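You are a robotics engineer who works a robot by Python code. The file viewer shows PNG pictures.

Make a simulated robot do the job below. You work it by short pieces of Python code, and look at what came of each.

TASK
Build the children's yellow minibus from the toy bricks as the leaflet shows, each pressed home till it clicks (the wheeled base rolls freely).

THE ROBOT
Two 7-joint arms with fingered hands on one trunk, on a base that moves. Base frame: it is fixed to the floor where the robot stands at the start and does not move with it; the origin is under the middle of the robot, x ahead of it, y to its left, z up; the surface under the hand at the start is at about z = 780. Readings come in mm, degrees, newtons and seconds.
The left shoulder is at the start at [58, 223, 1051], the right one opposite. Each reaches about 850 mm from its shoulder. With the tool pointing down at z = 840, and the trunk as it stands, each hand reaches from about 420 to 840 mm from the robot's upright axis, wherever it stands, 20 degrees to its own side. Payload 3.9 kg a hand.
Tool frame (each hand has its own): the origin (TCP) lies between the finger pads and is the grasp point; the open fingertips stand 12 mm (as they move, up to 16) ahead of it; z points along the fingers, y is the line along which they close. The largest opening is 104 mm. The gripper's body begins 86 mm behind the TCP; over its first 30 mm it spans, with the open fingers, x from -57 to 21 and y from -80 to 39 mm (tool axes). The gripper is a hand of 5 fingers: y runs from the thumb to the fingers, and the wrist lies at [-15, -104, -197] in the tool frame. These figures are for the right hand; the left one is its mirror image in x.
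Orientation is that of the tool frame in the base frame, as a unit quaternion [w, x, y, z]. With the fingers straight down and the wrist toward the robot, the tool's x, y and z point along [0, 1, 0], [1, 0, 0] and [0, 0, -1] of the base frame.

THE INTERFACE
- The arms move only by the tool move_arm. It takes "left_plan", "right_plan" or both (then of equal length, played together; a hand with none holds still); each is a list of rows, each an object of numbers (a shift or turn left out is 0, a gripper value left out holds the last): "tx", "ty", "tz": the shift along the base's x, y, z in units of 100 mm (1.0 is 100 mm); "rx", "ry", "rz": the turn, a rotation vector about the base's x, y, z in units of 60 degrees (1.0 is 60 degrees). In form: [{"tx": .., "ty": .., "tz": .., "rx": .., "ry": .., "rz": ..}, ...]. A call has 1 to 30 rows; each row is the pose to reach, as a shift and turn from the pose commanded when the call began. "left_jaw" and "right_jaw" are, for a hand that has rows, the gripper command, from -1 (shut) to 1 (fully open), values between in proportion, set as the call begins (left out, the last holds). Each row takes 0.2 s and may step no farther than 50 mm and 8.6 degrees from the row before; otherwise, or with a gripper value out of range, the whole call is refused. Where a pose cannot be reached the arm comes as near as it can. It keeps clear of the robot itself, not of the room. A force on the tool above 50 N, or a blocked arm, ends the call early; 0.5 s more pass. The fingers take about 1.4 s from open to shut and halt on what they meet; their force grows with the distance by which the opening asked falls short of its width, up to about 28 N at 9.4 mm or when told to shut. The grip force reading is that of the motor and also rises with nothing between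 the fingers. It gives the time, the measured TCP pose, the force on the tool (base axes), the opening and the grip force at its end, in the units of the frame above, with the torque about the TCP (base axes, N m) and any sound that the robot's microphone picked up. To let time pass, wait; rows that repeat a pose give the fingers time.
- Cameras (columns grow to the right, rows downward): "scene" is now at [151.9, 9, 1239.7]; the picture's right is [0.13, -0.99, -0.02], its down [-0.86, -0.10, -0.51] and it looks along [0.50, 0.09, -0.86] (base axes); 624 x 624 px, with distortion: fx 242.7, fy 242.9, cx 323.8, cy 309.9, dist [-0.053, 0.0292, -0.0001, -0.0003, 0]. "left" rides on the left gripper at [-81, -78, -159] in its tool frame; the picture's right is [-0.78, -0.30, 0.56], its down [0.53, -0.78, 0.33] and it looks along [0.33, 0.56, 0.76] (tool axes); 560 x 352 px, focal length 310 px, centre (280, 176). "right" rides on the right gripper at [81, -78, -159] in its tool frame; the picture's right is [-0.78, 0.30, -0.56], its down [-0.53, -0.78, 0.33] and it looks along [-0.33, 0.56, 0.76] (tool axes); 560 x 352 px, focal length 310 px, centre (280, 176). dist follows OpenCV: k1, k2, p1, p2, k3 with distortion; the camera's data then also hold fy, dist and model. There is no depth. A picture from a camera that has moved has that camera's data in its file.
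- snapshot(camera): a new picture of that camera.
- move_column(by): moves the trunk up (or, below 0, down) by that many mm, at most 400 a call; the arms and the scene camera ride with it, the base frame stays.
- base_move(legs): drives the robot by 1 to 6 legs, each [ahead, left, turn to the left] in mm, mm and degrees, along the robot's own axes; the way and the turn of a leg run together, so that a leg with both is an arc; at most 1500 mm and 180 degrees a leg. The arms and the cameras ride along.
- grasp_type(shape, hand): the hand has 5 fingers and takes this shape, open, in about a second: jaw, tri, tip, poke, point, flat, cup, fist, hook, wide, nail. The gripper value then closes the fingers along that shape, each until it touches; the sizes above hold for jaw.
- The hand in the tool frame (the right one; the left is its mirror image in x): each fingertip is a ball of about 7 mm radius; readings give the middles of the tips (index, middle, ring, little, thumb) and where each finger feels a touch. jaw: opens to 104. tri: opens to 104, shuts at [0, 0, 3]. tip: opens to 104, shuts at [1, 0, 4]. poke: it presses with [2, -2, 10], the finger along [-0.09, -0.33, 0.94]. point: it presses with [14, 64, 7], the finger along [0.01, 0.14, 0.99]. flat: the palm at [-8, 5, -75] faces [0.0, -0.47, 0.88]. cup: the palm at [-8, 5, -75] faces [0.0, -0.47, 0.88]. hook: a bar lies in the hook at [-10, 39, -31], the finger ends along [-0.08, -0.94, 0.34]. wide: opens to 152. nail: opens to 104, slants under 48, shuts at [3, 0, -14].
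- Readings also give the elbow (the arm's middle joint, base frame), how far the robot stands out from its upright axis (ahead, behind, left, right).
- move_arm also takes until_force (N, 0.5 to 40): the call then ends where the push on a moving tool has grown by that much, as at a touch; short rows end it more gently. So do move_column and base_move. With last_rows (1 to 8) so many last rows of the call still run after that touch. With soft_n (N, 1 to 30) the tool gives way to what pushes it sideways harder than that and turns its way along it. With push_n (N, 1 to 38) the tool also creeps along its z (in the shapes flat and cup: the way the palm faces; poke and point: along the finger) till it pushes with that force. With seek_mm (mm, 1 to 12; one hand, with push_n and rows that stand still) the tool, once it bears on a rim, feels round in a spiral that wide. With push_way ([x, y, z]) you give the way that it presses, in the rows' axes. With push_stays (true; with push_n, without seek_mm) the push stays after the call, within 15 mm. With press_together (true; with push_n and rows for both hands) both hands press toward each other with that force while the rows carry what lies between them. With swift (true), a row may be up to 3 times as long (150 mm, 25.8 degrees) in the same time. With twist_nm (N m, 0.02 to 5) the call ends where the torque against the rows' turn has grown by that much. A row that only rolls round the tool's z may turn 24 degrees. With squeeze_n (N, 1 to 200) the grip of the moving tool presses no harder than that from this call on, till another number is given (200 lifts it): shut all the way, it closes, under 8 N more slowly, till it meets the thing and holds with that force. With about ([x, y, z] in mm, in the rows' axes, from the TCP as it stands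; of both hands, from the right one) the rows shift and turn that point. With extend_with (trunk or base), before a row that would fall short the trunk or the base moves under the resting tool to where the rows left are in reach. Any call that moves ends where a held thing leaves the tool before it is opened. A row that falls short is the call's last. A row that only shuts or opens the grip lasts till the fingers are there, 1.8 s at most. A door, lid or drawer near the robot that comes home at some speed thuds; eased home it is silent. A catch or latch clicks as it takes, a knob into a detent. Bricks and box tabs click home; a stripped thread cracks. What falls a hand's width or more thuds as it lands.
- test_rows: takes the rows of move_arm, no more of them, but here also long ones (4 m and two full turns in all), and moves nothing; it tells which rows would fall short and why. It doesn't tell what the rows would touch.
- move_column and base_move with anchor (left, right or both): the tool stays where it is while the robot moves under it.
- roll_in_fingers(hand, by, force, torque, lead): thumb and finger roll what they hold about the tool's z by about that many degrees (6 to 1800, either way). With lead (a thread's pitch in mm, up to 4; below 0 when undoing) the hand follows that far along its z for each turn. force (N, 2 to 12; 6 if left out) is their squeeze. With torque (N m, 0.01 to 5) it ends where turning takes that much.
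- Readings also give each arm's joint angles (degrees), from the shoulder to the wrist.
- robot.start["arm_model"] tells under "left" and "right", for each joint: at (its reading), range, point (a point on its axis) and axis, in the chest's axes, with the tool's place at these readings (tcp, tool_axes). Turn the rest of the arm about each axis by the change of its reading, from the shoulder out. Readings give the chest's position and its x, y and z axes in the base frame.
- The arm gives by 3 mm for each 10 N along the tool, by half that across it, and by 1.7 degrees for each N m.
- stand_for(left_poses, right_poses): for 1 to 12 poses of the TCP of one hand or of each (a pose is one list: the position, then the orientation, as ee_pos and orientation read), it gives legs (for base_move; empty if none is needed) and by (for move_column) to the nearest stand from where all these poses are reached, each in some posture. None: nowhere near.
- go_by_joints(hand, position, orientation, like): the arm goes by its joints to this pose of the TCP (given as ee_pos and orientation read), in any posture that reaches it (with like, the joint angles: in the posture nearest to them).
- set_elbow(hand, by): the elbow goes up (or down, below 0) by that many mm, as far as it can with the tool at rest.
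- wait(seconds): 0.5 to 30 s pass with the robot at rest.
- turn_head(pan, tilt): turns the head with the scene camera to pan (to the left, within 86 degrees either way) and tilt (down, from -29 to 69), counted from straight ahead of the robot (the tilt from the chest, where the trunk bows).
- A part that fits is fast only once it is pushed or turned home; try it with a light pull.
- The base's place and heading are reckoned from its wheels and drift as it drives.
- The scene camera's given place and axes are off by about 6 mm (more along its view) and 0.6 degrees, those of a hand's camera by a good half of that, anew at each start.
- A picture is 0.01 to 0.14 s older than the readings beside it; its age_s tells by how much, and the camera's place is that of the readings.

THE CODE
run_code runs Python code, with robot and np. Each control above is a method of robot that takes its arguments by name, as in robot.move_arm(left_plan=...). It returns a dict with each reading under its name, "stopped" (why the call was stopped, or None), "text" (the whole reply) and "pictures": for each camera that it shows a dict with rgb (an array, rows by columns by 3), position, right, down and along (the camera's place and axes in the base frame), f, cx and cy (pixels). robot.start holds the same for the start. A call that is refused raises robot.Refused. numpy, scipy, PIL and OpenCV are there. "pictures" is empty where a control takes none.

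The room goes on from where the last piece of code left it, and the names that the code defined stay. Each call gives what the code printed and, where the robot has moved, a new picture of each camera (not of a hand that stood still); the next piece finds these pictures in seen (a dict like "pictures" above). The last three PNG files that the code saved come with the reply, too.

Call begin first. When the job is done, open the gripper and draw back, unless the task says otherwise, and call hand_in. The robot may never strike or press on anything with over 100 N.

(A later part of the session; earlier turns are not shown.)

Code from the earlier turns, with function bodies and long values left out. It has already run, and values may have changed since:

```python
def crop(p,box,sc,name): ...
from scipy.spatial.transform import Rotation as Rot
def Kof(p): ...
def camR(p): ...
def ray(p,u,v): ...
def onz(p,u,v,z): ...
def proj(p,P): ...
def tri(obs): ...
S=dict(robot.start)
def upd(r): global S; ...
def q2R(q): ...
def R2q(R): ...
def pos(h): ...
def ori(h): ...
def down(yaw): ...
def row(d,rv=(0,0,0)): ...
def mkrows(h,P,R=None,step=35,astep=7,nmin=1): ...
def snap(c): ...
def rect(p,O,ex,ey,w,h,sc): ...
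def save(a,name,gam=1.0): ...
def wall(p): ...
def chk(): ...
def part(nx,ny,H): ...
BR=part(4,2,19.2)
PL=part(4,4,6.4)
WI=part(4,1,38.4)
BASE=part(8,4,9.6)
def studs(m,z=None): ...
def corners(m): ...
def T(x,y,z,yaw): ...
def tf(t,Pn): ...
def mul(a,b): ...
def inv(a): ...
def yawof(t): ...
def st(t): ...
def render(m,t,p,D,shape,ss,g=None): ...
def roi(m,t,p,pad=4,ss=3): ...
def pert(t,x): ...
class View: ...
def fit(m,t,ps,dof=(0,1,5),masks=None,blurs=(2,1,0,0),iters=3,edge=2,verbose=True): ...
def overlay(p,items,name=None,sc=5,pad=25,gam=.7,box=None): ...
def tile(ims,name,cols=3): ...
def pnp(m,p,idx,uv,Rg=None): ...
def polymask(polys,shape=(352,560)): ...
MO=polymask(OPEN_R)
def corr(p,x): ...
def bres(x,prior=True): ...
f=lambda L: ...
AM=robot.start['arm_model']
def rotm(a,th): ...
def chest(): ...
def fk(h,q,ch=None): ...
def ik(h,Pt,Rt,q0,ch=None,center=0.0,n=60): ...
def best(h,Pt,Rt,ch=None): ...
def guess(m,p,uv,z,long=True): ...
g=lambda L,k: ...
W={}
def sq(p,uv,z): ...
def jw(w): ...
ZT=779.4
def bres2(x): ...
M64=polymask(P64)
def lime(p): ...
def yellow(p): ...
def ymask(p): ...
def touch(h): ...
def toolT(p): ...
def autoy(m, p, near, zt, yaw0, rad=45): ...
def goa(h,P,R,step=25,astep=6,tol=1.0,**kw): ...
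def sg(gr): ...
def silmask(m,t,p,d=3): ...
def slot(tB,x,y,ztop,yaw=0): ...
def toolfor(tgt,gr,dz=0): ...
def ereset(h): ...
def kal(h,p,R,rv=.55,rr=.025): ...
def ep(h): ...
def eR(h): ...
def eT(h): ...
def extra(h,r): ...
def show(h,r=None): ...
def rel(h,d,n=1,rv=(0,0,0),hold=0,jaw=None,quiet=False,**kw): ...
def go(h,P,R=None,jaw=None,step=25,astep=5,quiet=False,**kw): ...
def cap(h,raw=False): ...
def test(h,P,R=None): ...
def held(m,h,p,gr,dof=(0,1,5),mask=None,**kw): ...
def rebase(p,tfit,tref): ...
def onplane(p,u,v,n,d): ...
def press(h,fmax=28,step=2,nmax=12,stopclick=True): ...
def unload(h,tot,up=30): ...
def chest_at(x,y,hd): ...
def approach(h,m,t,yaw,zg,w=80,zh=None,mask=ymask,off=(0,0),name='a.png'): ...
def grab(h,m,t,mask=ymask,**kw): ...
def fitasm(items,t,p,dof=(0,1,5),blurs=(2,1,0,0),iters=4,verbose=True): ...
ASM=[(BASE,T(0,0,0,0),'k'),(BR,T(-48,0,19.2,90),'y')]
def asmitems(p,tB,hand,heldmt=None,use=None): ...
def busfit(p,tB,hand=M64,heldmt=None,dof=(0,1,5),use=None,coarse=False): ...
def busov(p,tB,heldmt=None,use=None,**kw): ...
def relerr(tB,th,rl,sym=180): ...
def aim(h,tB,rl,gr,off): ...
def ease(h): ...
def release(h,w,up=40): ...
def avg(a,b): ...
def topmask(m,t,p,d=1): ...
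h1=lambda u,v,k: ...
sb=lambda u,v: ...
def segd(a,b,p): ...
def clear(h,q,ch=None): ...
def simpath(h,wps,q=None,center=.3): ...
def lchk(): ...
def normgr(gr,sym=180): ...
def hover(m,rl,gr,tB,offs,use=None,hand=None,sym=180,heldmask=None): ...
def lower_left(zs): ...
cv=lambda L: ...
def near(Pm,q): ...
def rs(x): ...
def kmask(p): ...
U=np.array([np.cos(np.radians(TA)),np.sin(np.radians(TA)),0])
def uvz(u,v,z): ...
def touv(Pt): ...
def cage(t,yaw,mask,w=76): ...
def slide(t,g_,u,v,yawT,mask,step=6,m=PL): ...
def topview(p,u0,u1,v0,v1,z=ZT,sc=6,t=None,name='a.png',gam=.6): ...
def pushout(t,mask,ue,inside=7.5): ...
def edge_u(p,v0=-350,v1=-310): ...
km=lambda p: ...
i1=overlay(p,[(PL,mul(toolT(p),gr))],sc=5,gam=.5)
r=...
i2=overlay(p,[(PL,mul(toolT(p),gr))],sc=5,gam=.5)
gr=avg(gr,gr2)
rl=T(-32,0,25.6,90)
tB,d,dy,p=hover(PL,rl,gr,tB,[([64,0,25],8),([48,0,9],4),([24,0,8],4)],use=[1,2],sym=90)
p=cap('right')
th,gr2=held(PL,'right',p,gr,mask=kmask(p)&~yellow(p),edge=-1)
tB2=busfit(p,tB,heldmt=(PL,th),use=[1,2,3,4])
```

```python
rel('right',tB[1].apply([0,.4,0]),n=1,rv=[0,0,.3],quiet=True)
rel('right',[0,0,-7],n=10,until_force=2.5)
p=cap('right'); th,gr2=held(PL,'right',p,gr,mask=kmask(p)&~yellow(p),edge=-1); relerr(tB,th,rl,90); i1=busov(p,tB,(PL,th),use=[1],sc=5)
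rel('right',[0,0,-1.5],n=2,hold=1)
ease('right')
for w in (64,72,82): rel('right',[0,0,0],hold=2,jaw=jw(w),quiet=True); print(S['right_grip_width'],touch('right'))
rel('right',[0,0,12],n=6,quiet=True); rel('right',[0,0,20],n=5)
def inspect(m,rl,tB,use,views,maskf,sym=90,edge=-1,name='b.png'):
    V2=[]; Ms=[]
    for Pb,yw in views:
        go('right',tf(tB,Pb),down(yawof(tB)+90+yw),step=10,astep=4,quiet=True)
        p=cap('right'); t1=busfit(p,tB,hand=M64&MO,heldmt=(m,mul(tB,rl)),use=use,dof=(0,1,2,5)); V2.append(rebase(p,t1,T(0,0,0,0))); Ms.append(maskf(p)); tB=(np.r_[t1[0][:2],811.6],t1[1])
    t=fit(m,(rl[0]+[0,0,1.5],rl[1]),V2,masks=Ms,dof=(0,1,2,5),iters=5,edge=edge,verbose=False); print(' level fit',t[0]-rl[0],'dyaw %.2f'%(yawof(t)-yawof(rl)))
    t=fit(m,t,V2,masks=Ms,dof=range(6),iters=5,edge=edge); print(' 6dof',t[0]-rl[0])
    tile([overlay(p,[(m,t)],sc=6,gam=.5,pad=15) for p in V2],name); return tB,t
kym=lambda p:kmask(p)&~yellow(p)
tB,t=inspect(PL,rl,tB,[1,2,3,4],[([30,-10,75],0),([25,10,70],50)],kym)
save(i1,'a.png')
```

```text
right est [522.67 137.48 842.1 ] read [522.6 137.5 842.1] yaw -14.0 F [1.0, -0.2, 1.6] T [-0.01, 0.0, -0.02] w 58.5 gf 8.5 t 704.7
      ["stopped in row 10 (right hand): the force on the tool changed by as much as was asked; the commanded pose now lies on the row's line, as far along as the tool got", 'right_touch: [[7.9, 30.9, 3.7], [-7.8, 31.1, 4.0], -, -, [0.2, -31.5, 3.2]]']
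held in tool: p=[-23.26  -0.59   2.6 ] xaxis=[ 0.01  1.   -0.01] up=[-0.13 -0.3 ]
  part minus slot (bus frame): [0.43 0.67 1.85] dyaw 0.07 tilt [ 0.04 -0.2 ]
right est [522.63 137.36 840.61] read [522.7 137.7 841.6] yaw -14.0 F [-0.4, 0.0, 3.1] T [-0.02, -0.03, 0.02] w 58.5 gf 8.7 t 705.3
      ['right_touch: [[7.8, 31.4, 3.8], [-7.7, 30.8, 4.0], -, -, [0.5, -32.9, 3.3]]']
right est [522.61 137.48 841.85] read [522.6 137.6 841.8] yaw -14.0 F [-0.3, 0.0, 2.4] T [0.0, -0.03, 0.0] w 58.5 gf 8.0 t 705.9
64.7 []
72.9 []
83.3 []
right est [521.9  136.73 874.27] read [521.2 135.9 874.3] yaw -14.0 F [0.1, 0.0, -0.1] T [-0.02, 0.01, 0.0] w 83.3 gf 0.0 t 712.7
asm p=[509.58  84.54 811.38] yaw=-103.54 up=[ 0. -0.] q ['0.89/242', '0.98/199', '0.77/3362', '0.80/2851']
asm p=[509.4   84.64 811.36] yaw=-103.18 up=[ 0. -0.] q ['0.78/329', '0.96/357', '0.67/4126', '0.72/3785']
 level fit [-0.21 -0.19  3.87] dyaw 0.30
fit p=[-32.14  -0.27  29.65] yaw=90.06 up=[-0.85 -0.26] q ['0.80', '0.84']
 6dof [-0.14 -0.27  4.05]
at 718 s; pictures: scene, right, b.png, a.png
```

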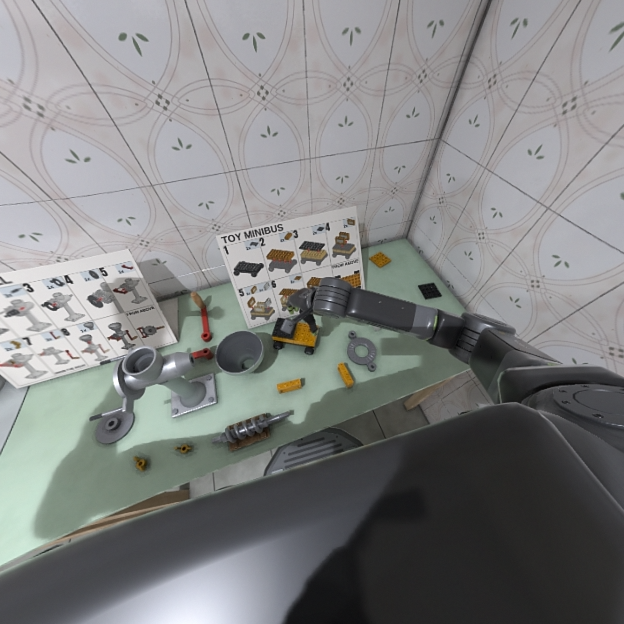

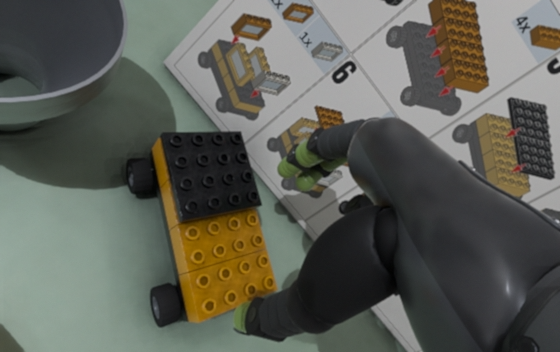

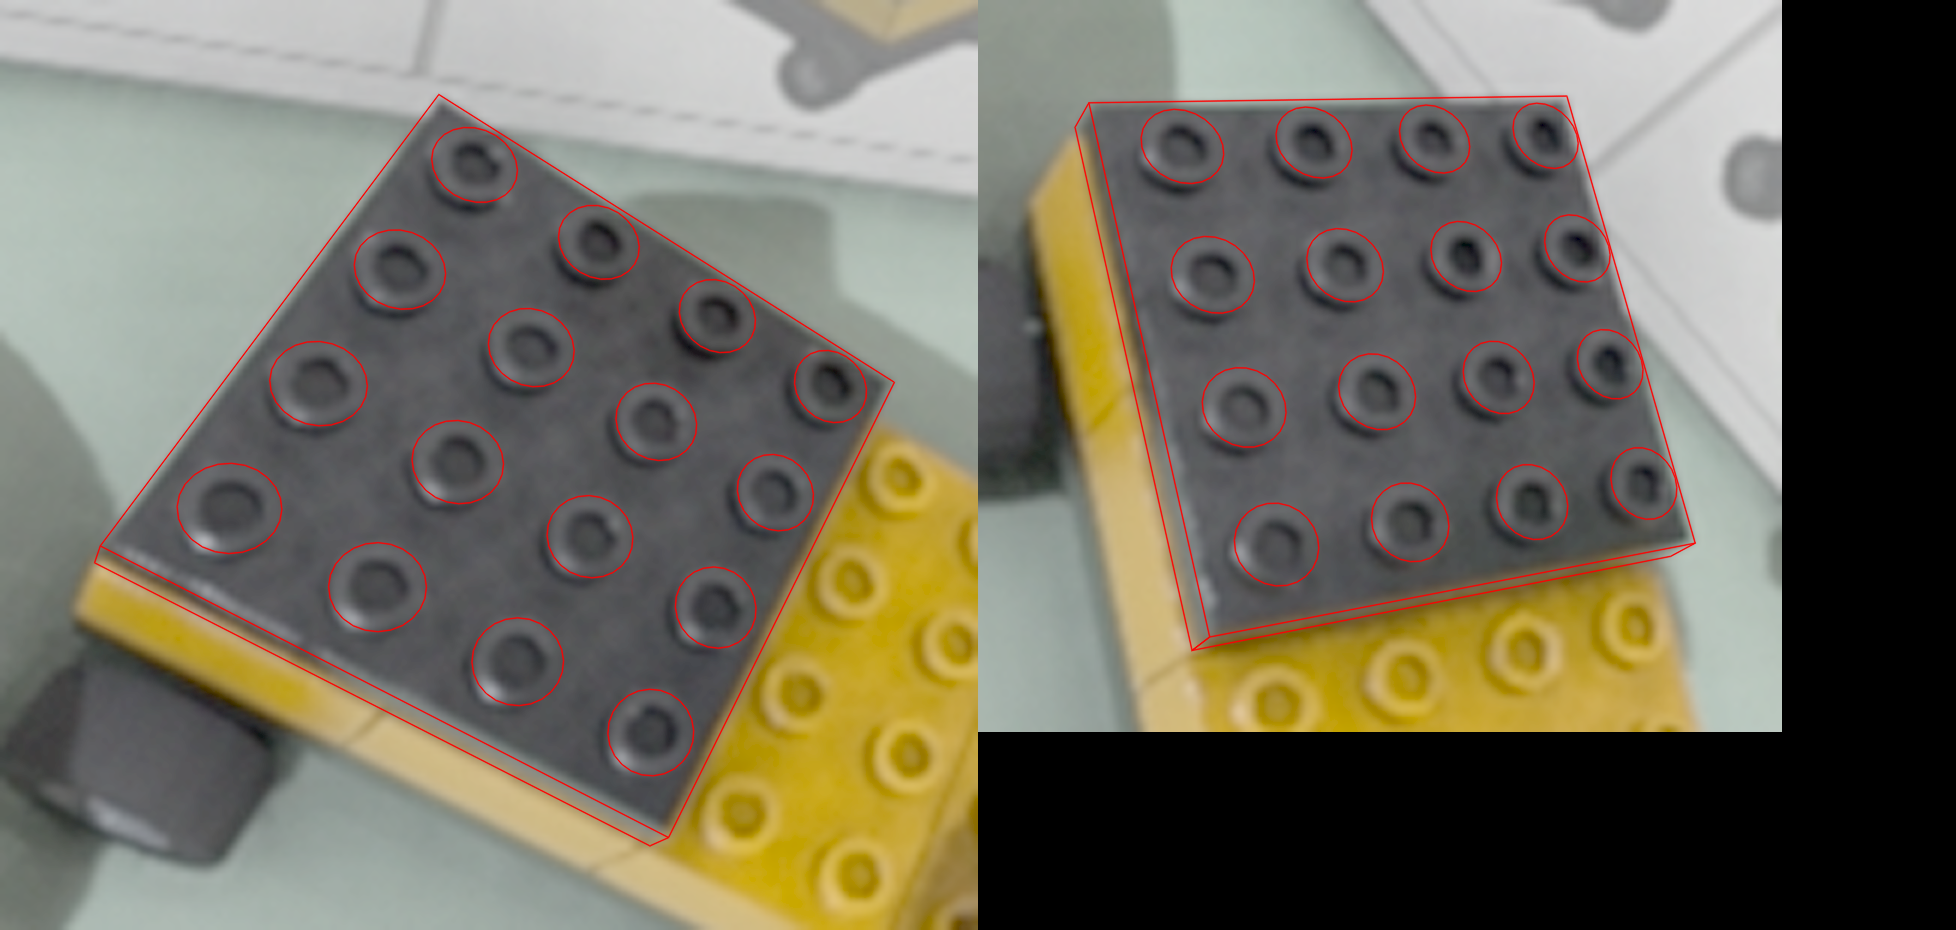

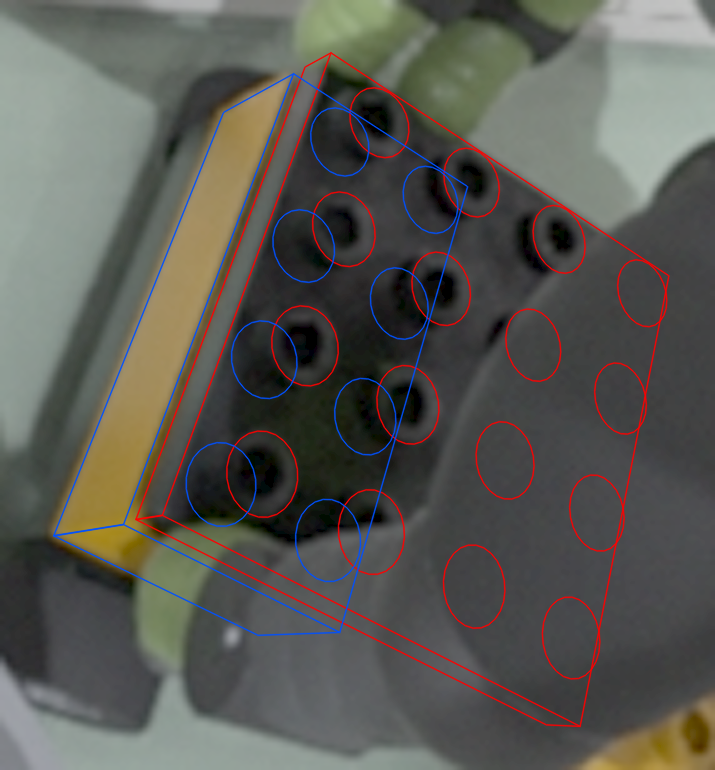

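```python
import inspect as _ins
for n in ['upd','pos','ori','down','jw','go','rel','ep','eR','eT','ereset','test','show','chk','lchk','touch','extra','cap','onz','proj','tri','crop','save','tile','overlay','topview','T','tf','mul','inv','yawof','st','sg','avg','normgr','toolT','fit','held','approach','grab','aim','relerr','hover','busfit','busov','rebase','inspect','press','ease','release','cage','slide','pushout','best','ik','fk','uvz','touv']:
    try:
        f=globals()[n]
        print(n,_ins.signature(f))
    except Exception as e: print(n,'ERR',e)
print(S.keys())
print(pos('right'),S['right_fingertips'] if 'right_fingertips' in S else None)
print(st(tB) if callable(st) else tB)
print(W.keys())
```

```text
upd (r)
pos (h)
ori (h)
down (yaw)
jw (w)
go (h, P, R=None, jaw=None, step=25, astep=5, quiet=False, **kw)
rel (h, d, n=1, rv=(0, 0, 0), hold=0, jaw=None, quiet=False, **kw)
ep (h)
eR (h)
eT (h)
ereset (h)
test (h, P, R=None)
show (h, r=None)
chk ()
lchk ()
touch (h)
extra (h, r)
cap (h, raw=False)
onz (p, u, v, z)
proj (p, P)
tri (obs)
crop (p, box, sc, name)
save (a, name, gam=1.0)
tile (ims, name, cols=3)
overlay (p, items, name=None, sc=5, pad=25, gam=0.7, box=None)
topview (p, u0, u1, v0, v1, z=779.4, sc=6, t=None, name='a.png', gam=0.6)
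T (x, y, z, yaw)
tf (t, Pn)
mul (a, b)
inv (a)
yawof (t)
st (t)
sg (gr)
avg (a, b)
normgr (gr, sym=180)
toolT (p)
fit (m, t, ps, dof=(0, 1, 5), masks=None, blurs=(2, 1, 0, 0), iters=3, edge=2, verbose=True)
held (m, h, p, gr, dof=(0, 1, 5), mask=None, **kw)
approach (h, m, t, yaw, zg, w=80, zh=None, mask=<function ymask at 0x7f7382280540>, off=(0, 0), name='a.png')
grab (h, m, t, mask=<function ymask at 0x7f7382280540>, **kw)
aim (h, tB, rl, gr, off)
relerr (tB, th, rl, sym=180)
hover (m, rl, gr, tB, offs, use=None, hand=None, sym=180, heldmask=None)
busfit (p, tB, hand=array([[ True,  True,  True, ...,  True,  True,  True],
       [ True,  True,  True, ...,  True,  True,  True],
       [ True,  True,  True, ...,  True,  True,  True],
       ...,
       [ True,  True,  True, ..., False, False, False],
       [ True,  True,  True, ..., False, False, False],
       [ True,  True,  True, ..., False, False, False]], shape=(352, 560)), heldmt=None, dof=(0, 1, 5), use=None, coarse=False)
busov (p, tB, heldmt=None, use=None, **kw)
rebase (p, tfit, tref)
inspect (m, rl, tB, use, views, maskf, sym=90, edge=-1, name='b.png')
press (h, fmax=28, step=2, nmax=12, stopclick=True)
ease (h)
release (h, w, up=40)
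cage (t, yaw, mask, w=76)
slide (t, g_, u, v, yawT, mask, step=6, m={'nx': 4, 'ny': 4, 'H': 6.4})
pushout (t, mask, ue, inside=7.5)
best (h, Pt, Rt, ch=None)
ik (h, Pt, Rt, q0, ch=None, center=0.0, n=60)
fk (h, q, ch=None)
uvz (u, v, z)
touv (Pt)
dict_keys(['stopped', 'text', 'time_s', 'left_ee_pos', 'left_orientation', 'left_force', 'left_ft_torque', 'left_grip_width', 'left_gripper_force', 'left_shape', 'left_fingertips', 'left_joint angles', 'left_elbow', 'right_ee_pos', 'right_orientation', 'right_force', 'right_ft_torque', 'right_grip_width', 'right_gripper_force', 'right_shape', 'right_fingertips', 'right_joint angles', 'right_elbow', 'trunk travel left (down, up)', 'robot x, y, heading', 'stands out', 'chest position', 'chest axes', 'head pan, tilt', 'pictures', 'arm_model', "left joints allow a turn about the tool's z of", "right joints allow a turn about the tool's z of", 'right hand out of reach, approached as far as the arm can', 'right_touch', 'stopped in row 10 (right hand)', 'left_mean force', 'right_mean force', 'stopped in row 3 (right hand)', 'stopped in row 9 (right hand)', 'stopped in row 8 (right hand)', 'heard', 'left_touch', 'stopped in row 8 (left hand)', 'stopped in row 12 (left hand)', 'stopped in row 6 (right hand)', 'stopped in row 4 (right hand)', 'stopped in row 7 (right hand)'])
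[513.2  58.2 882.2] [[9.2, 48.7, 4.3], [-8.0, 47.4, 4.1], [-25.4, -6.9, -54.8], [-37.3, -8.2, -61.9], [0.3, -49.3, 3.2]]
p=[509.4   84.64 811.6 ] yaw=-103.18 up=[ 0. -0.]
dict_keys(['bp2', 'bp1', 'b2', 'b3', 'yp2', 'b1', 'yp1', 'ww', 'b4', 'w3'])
at 718 s; pictures: none, as the robot has not moved
```

```python
print(BR,PL,WI,BASE)
print(ASM)
print(st(rl))
```

```text
{'nx': 4, 'ny': 2, 'H': 19.2} {'nx': 4, 'ny': 4, 'H': 6.4} {'nx': 4, 'ny': 1, 'H': 38.4} {'nx': 8, 'ny': 4, 'H': 9.6}
[({'nx': 8, 'ny': 4, 'H': 9.6}, (array([0., 0., 0.]), Rotation.from_matrix(array([[1., 0., 0.],
                            [0., 1., 0.],
                            [0., 0., 1.]]))), 'k'), ({'nx': 4, 'ny': 2, 'H': 19.2}, (array([-48. ,   0. ,  19.2]), Rotation.from_matrix(array([[ 0., -1.,  0.],
                            [ 1.,  0.,  0.],
                            [ 0.,  0.,  1.]]))), 'y'), ({'nx': 4, 'ny': 2, 'H': 19.2}, (array([-16. ,   0. ,  19.2]), Rotation.from_matrix(array([[ 0., -1.,  0.],
                            [ 1.,  0.,  0.],
                            [ 0.,  0.,  1.]]))), 'y'), ({'nx': 4, 'ny': 2, 'H': 19.2}, (array([16. ,  0. , 19.2]), Rotation.from_matrix(array([[ 0., -1.,  0.],
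                            [ 1.,  0.,  0.],
                            [ 0.,  0.,  1.]]))), 'y'), ({'nx': 4, 'ny': 2, 'H': 19.2}, (array([48. ,  0. , 19.2]), Rotation.from_matrix(array([[ 0., -1.,  0.],
                            [ 1.,  0.,  0.],
                            [ 0.,  0.,  1.]]))), 'y')]
p=[-32.    0.   25.6] yaw=90.00 up=[0. 0.]
at 718 s; pictures: none, as the robot has not moved
```

```python
rel('right',[0,0,25],n=3)
upd(robot.grasp_type(shape='poke',hand='right')); print(S['right_fingertips'],S['right_grip_width'])
def pokeat(Pb,ztop,yw=None,above=12):
    "tip over bus point Pb (x,y), surface height ztop (bus frame)"
    R=eR('right') if yw is None else down(yw)
    tip=np.array(S['right_fingertips'][0]); Pt=tf(tB,[Pb[0],Pb[1],ztop+7+above])-R.apply(tip)
    go('right',np.r_[Pt[:2],max(Pt[2],ep('right')[2])],R,step=8,astep=4,until_force=4,quiet=True)
    return go('right',Pt,R,step=5,until_force=3)
pokeat((-32,0),30,yw=yawof(tB)+90+20)
p=cap('right'); save(busov(p,tB,(PL,mul(tB,(rl[0]+[0,0,4],rl[1])))),'a.png')
```

```text
right est [513.82  58.1  906.35] read [514.7  57.5 905.5] yaw 36.4 F [0.4, 0.0, 0.2] T [0.03, 0.01, 0.0] w 83.3 gf 0.0 t 719.0
[[2.3, 3.7, 4.6], [-8.8, -2.9, -41.6], [-25.7, -7.3, -50.8], [-39.2, -9.2, -57.3], [11.6, 1.1, -39.1]] 0.0
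right est [513.64 112.85 865.28] read [514.2 112.5 865.4] yaw 6.8 F [0.1, -0.1, 0.1] T [0.03, -0.01, 0.01] w 0.0 gf 0.1 t 725.6
at 726 s; pictures: scene, right, a.png
```

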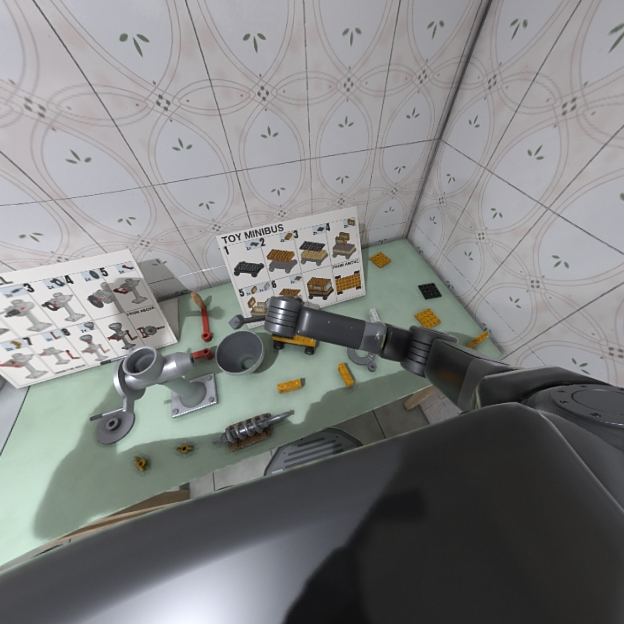

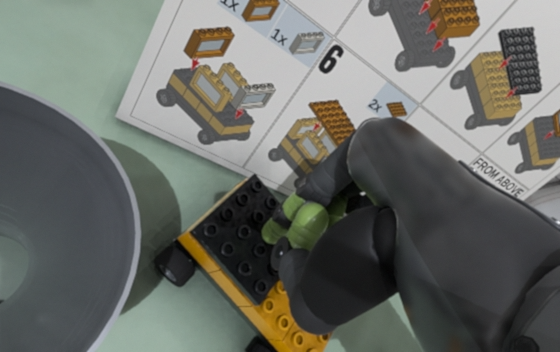

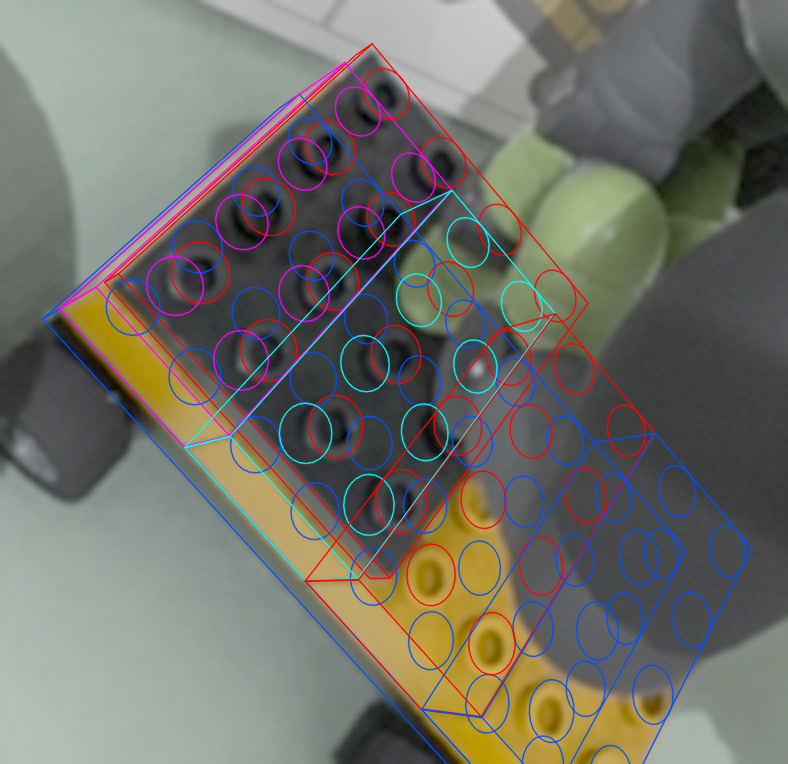

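```python
r=rel('right',[0,0,-18],n=9,until_force=3)
print('tip z over deck',(pos('right')+ori('right').apply(S['right_fingertips'][0]))[2]-7-811.6)
c,tot=press('right',fmax=33,step=2,nmax=14)
```

```text
right est [513.53 112.77 852.2 ] read [513.9 112.1 852.2] yaw 6.8 F [-0.4, 0.4, -0.1] T [0.01, 0.02, 0.01] w 0.0 gf 0.1 t 727.9
      ["stopped in row 9 (right hand): the force on the tool changed by as much as was asked; the commanded pose now lies on the row's line, as far along as the tool got"]
tip z over deck 30.795220523177022
2.0 [513.5 112.2 852. ] [1.3, -0.1, 2.7] [0.02, 0.0, 0.01] [2.7, 0.8, 2.8] ['right_touch: [[3.3, 3.1, 11.2], -, -, -, -]']
4.0 [514.3 113.3 851.4] [1.0, -0.2, 6.6] [0.03, -0.01, -0.03] [1.8, -0.2, 3.4] ['right_touch: [[4.8, 2.8, 10.3], -, -, -, -]']
6.0 [515.8 113.  851.9] [1.2, -0.2, 9.5] [0.04, -0.05, 0.01] [1.8, -0.2, 3.4] ['right_touch: [[5.2, 2.5, 11.0], -, -, -, -]']
8.0 [516.7 113.5 851.2] [3.0, -0.6, 10.1] [0.07, -0.07, -0.03] [3.0, -1.8, 1.7] ['right_touch: [[5.6, 1.1, 9.3], -, -, -, -]']
10.0 [514.7 115.3 852.3] [2.5, -0.6, 14.2] [0.1, 0.0, -0.03] [2.1, -0.5, 1.6] ['right_touch: [[4.9, 2.7, 9.8], -, -, -, -]']
12.0 [515.8 114.4 851. ] [1.7, -0.1, 17.3] [0.05, -0.06, -0.04] [1.9, -0.3, 3.9] ['right_touch: [[4.9, 2.7, 11.0], -, -, -, -]']
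14.0 [515.9 114.9 850.9] [0.9, 0.0, 20.8] [0.14, -0.04, -0.01] [1.9, -0.3, 3.9] ['right_touch: [[5.3, 2.5, 10.7], -, -, -, -]']
16.0 [516.8 115.4 850.7] [1.0, -0.4, 24.0] [0.12, -0.05, -0.01] [1.9, -0.3, 3.9] ['right_touch: [[4.9, 2.9, 10.2], -, -, -, -]']
18.0 [516.9 115.9 850.9] [1.3, 0.3, 28.7] [0.17, -0.08, 0.0] [1.6, -0.7, 2.4] ['right_touch: [[5.1, 2.6, 9.9], -, -, -, -]']
20.0 [515.7 117.5 850.4] [-0.2, 0.9, 31.4] [0.16, -0.05, 0.03] [1.6, -0.7, 2.4] ['right_touch: [[5.3, 2.5, 8.9], -, -, -, -]']
22.0 [516.2 116.8 850.2] [-1.4, -1.1, 34.4] [0.19, -0.1, -0.03] [1.7, 0.0, 3.2] ['right_touch: [[4.8, 3.1, 9.9], -, -, -, -]']
at 737 s; pictures: scene, right
```

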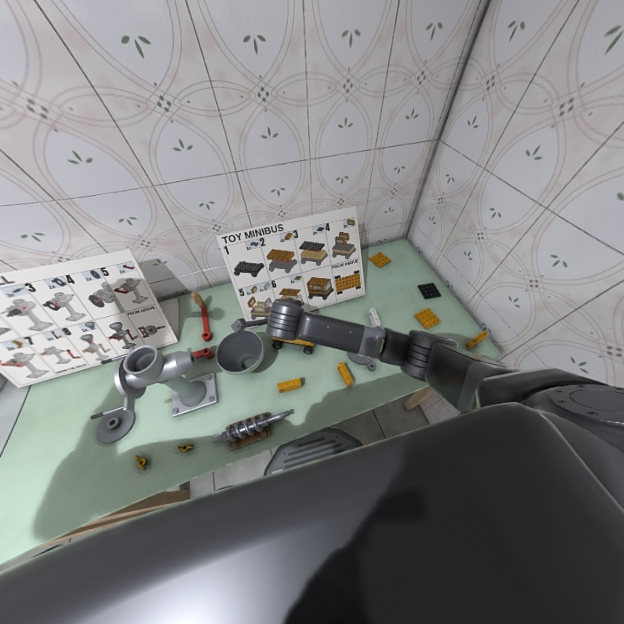

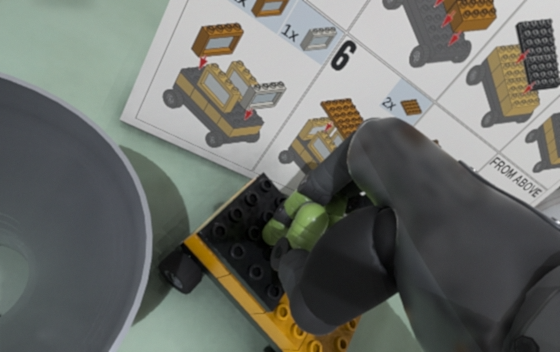

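```python
c,tot=press('right',fmax=44.5,step=1.5,nmax=8)
```

```text
1.5 [517.7 116.9 849.8] [1.0, 0.1, 34.3] [0.12, 0.0, 0.02] [1.7, -0.1, 2.8] ['right_touch: [[4.7, 0.4, 9.9], -, -, -, -]']
3.0 [516.5 118.7 848.7] [-0.7, 0.5, 37.0] [0.21, -0.08, 0.01] [2.2, -0.9, 3.3] ['right_touch: [[5.1, 2.6, 9.6], -, -, -, -]']
4.5 [516.3 118.7 848.5] [-2.0, 0.2, 39.7] [0.19, -0.08, 0.04] [2.2, -0.9, 3.3] ['right_touch: [[4.8, 3.4, 10.9], -, -, -, -]']
6.0 [516.3 120.  848. ] [-2.5, 1.0, 39.6] [0.24, -0.09, 0.02] [2.4, 0.1, 3.0] ['heard: click', 'right_touch: [[5.4, 3.2, 9.8], -, -, -, -]']
at 741 s; pictures: scene
```

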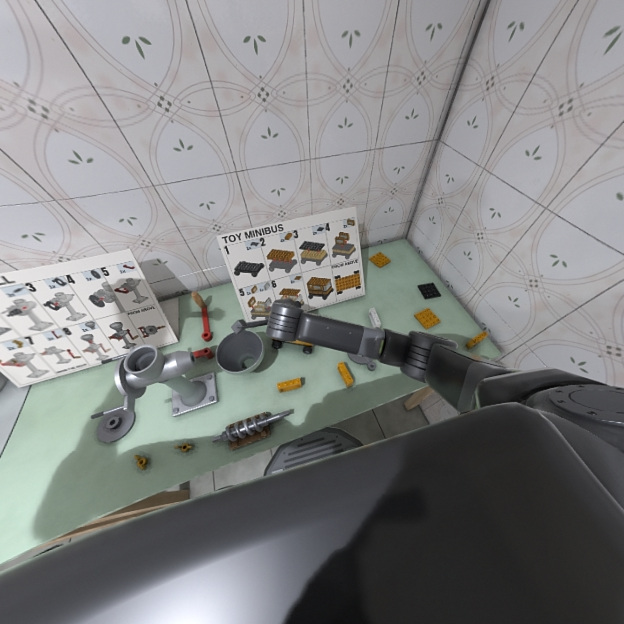

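```python
ease('right')
rel('right',[0,0,10],n=5,quiet=True); rel('right',[0,0,35],n=5)
upd(robot.grasp_type(shape='tri',hand='right')); rel('right',[0,0,0],hold=3,jaw=jw(83))
go('right',tf(tB,[30,-10,75]),down(yawof(tB)+90),step=10,astep=4,quiet=True)
p=cap('right'); tB=busfit(p,tB,hand=M64&MO,heldmt=(PL,mul(tB,rl)),use=[3,4],coarse=True); print(st(tB))
tB,t=inspect(PL,rl,tB,[3,4],[([30,-10,75],0),([25,10,70],50)],kym)
```

```text
right est [514.59 113.92 849.3 ] read [515.5 114.9 849.4] yaw 6.8 F [-0.2, 0.1, 0.0] T [0.0, -0.01, 0.0] w 0.0 gf 0.1 t 745.3
right est [513.83 113.52 893.8 ] read [513.  113.  892.5] yaw 6.8 F [0.2, -0.3, -0.4] T [-0.01, 0.02, -0.02] w 0.0 gf 0.1 t 748.4
right est [513.83 113.52 893.8 ] read [513.  113.  892.3] yaw 6.8 F [-0.6, 0.1, -0.1] T [0.02, 0.01, -0.04] w 84.8 gf 0.0 t 751.1
asm p=[508.49  82.57 811.6 ] yaw=-103.23 up=[ 0. -0.] q ['0.76/3709', '0.83/2780']
p=[508.49  82.57 811.6 ] yaw=-103.23 up=[ 0. -0.]
asm p=[508.19  81.92 810.98] yaw=-103.15 up=[ 0. -0.] q ['0.78/3501', '0.82/2924']
asm p=[509.09  82.75 811.26] yaw=-103.05 up=[ 0. -0.] q ['0.77/3842', '0.66/4103']
 level fit [-0.12  0.08 -0.1 ] dyaw -0.01
fit p=[-32.13   0.13  25.44] yaw=89.95 up=[-0.02 -0.35] q ['0.83', '0.85']
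 6dof [-0.13  0.13 -0.16]
at 757 s; pictures: scene, right, left, b.png
```

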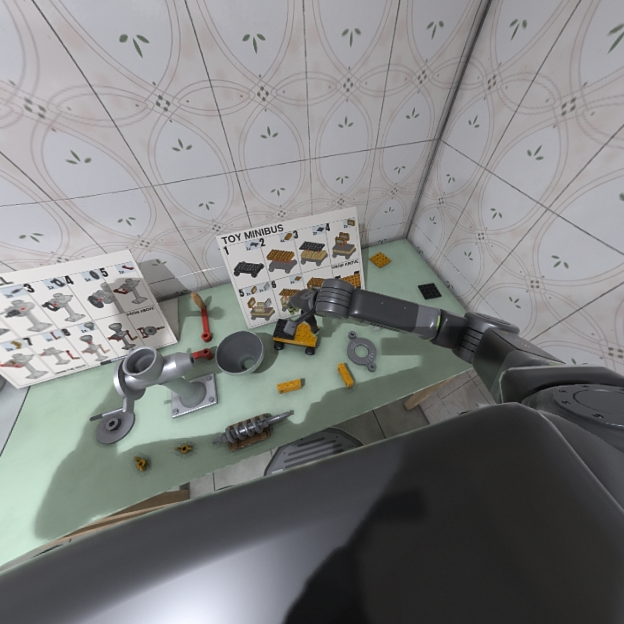

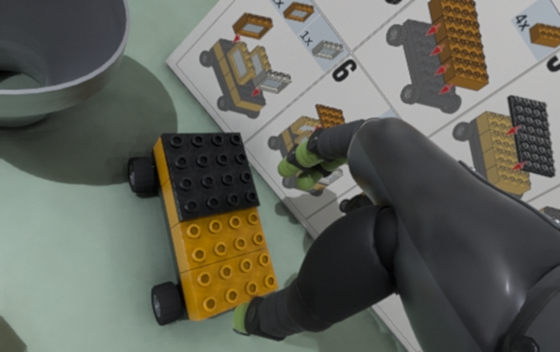

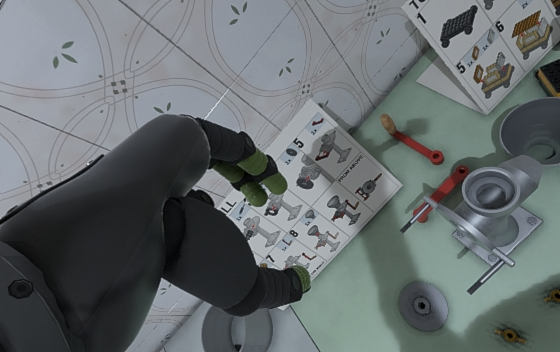

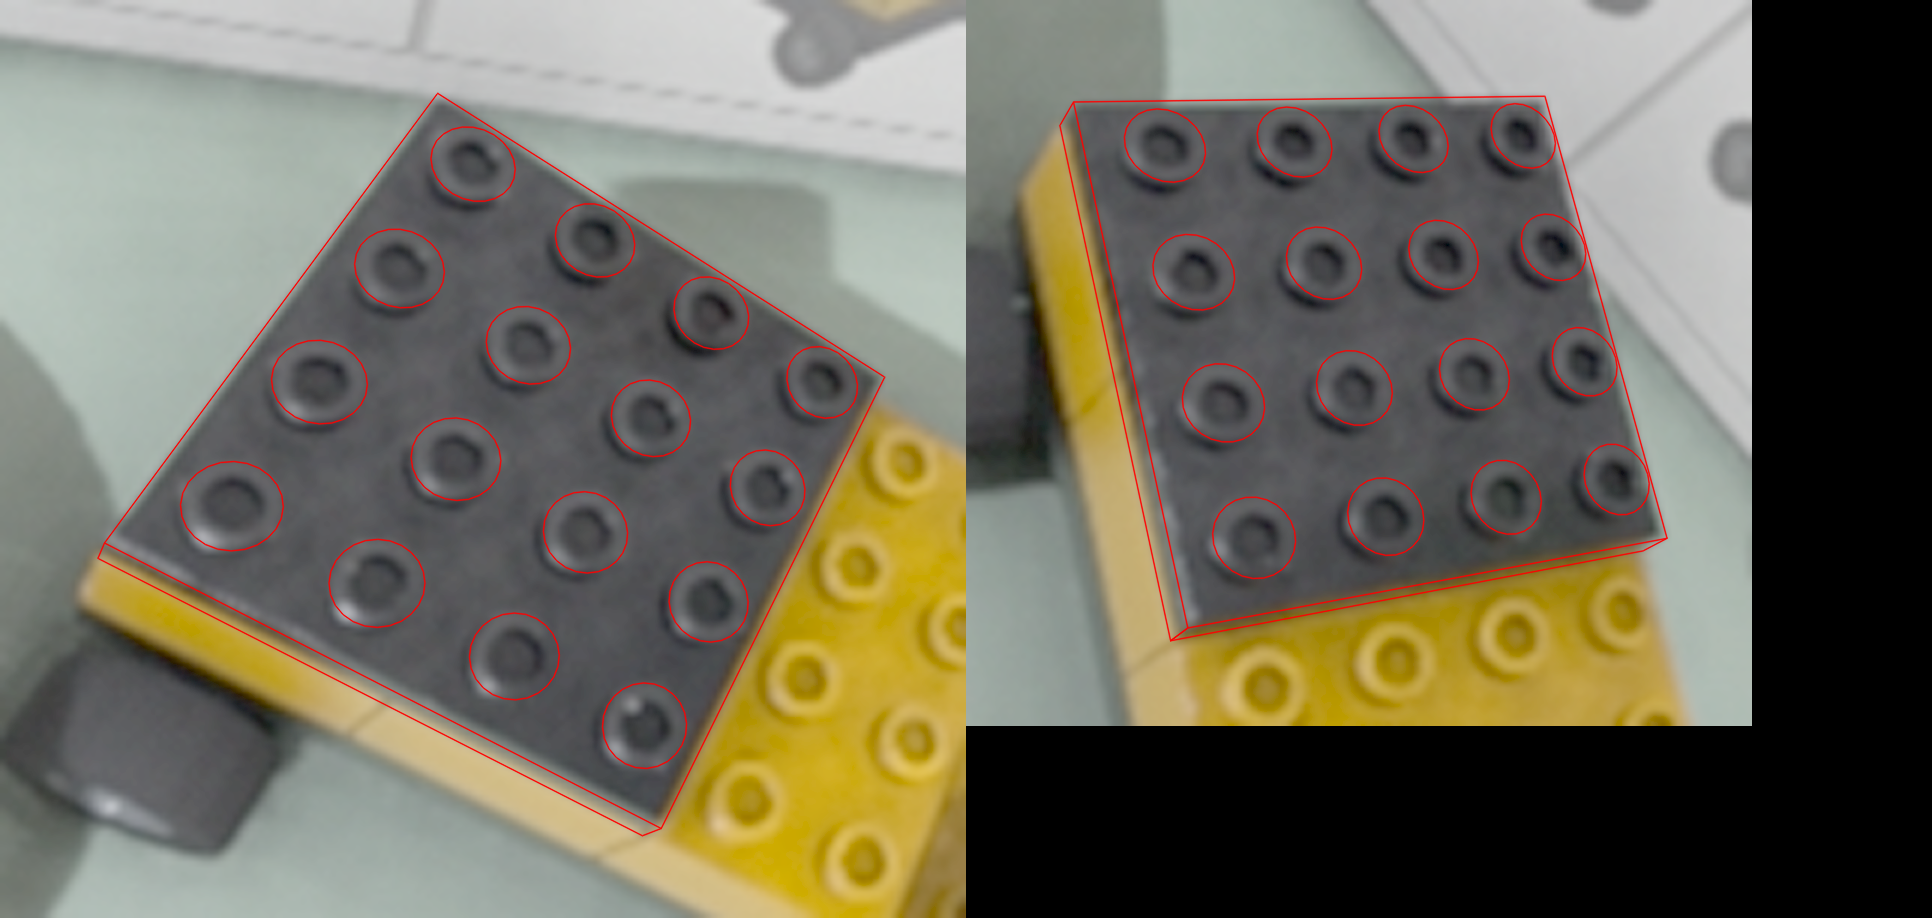

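```python
ASM.append((PL,rl,'k')); W.pop('bp2',None)
for k in W: print(k,st(W[k]),touv(W[k][0]))
print(S['right_joint angles'],AM['right']['range'])
for yw in (9,-81,99):
    print(yw,best('right',np.r_[W['bp1'][0][:2],790],down(yw)))
```

```text
bp1 p=[ 679.12 -401.91  785.5 ] yaw=-171.15 up=[ 0. -0.] [ 537.01 -578.24  785.5 ]
b2 p=[ 814.87 -363.59  798.7 ] yaw=-37.77 up=[ 0. -0.] [ 678.05 -580.05  798.7 ]
b3 p=[ 803.27 -174.85  798.7 ] yaw=34.42 up=[0. 0.] [ 720.54 -395.79  798.7 ]
yp2 p=[ 852.9  -244.69  785.5 ] yaw=-145.96 up=[ 0. -0.] [ 748.28 -476.85  785.5 ]
b1 p=[ 460.86 -328.94  798.6 ] yaw=-66.82 up=[ 0. -0.] [ 348.45 -446.29  798.6 ]
yp1 p=[ 562.18 -358.2   785.8 ] yaw=24.59 up=[0. 0.] [ 437.3  -503.12  785.8 ]
ww p=[ 559.65 -170.37  817.8 ] yaw=9.65 up=[0. 0.] [ 488.21 -322.31  817.8 ]
b4 p=[387.91 -38.19 798.6 ] yaw=-144.89 up=[ 0. -0.] [ 361.1  -146.79  798.6 ]
w3 p=[382.72 -57.47 817.8 ] yaw=-156.71 up=[ 0. -0.] [ 350.63 -163.8   817.8 ]
[38.0, 32.6, -62.2, 109.7, 24.9, -69.1, 41.7] [[-66.0, 170.0], [-23.0, 147.0], [-147.0, 147.0], [2.0, 144.0], [-164.0, 164.0], [-115.0, 115.0], [-172.0, 172.0]]
9 (array([ 22.03,  37.28,   4.55,  52.95,  49.01, -49.9 , -28.25]), np.float64(1.7523541541895907e-13), np.float64(50.95218963347937), array([ 288.76, -358.66, 1036.95]))
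-81 (array([ 47.69,  40.42, -58.65,  44.43,  28.54, -75.05, 105.1 ]), np.float64(3.9002761223497756e-13), np.float64(39.95081350203368), array([ 370.41, -340.25, 1102.55]))
99 (array([  56.66,   46.16,  -64.97,   21.32,  116.11,  -88.83, -121.8 ]), np.float64(99.73087266938043), np.float64(19.32274815377058), array([ 380.96, -362.72, 1145.43]))
at 757 s; pictures: none, as the robot has not moved
```

```python
for k in ['b1','b2','b3','b4']: W.pop(k,None)
go('right',[490,20,920],down(20),step=15,astep=4,until_force=6,quiet=True)
go('right',uvz(470,-330,910),down(9),step=25,until_force=None) if False else go('right',uvz(470,-330,910),down(9),step=25)
r=go('right',uvz(530,-555,860),down(9),step=15); chk(); print(S['right_joint angles'])
p=cap('right'); t=fit(PL,W['bp1'],p,masks=[kmask(p)],blurs=(4,3,2,1,0,0),edge=-1); overlay(p,[(PL,t)],'a.png',sc=4,gam=.5,pad=50); print(touv(t[0]))
```

```text
right est [ 544.85 -184.08  910.78] read [ 545.1 -184.7  911.2] yaw 9.1 F [-0.2, -0.7, 0.0] T [0.03, 0.0, -0.03] w 84.8 gf 0.3 t 761.8
right est [ 665.8  -381.39  859.79] read [ 665.8 -381.3  859.7] yaw 9.1 F [0.5, 0.2, -0.4] T [0.02, 0.04, 0.02] w 84.8 gf 0.1 t 765.6
  elbow [282.2, -462.3, 1155.0] wall 120
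[32.3, 67.2, -48.1, 74.1, 69.6, -35.5, 7.9]
fit p=[ 683.75 -398.7   785.5 ] yaw=-170.43 up=[ 0. -0.] q ['0.85']
[ 542.35 -576.48  785.5 ]
at 766 s; pictures: scene, right, a.png
```

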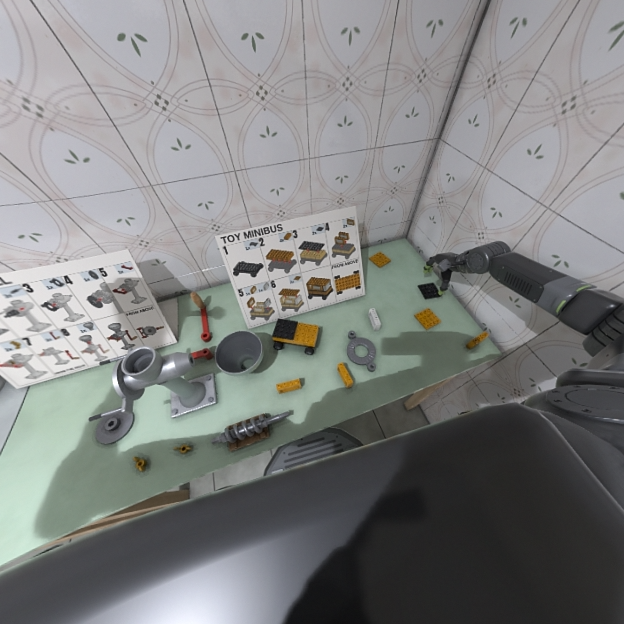

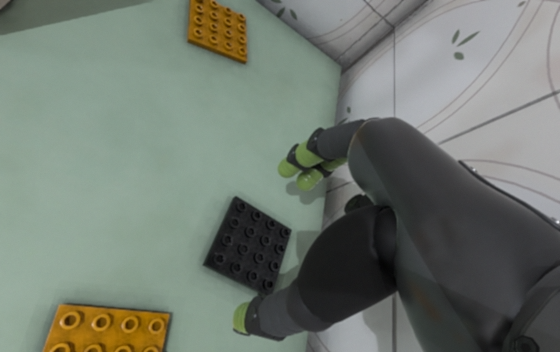

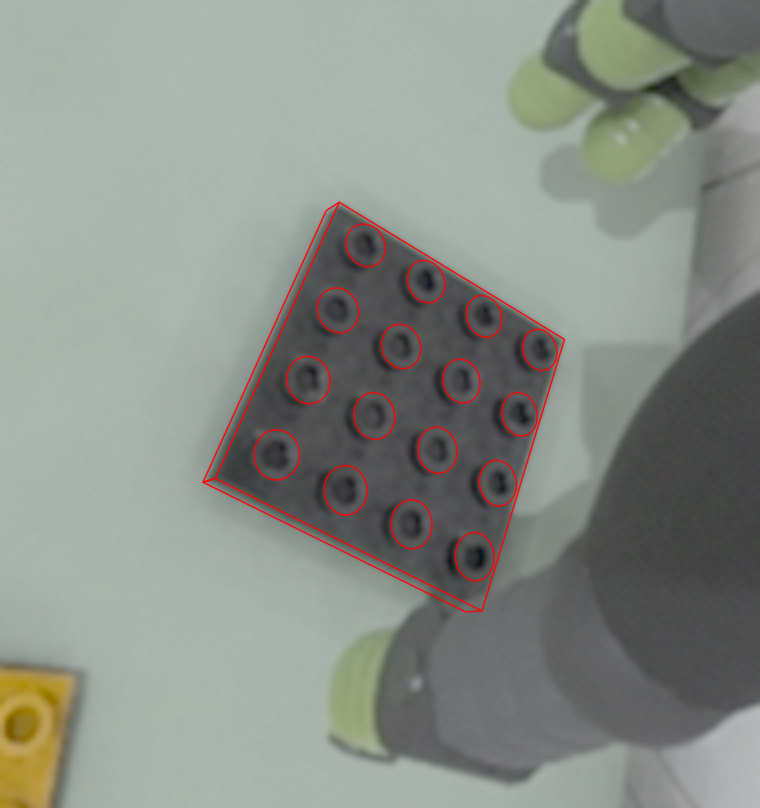

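```python
for uv in [(323,210),(306,340),(337,100)]: print(touv(onz(p,*uv,ZT)))
print(touv(onz(p,171,313,ZT+6.4)),touv(onz(p,59,304,ZT+6.4)))
t=(t[0],t[1]*Rot.from_euler('z',180,degrees=True)); W['bp1']=t
def cage(t,yaw,mask,w=76,off=(0,0)):
    t,ok=approach('right',PL,t,yaw,795,w=w,mask=mask,name='b.png',off=off)
    if not ok: print('NOT OK'); return t,None
    rel('right',[0,0,-10],n=12,until_force=2,quiet=True); z0=ep('right')[2]
    rel('right',[0,0,.5],n=1,quiet=True)
    rel('right',[0,0,0],hold=4,jaw=jw(58),squeeze_n=3)
    p=cap('right'); t=fit(PL,t,p,masks=[mask(p)]); g_=normgr(mul(inv(toolT(p)),t),90); print(sg(g_)); return t,g_
t,g_=cage(t,yawof(t),kmask,off=(-6,0))
```

```text
[ 608.45 -650.34  779.4 ]
[ 483.55 -650.98  779.4 ]
[ 770.8  -648.87  779.4 ]
[ 477.06 -528.94  785.8 ] [ 467.   -464.79  785.8 ]
right est [ 682.77 -392.76  814.61] read [ 682.8 -392.7  816. ] yaw 9.5 F [-0.3, 0.2, 0.6] T [0.0, 0.03, -0.01] w 78.7 gf 0.0 t 771.4
fit p=[ 683.72 -398.68  785.5 ] yaw=9.54 up=[0. 0.] q ['0.91']
right est [ 682.61 -392.5   795.09] read [ 682.2 -391.6  795.4] yaw 9.5 F [0.4, -0.1, 0.7] T [-0.02, 0.01, -0.02] w 78.7 gf 0.0 t 773.5
fit p=[ 683.86 -398.56  785.5 ] yaw=9.49 up=[0. 0.] q ['0.90']
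in tool: p=[-6.63  0.3   9.47] xaxis=[-0.  1. -0.] up=[-0.02 -0.1 ]
right est [ 682.54 -392.14  791.5 ] read [ 682.8 -392.5  791.5] yaw 9.5 F [-0.6, -0.2, 0.4] T [-0.01, 0.0, -0.02] w 78.2 gf 0.1 t 775.2
      ["stopped in row 6 (right hand): the force on the tool changed by as much as was asked; the commanded pose now lies on the row's line, as far along as the tool got", 'right_touch: [-, [-12.8, 45.4, 12.4], -, -, -]']
right est [ 682.61 -392.23  791.82] read [ 683.1 -392.4  792. ] yaw 9.5 F [-0.3, 0.3, -0.1] T [0.02, 0.0, 0.0] w 61.3 gf 3.5 t 777.3
      ['right_touch: [[9.2, 31.8, 7.1], [-9.0, 32.1, 7.5], -, -, [-0.4, -31.8, 6.7]]']
fit p=[ 683.62 -398.59  785.5 ] yaw=8.81 up=[0. 0.] q ['0.87']
in tool: p=[-6.48 -0.06  6.64] xaxis=[-0.01  1.   -0.  ] up=[-0.04 -0.13]
at 777 s; pictures: scene, right, b.png
```

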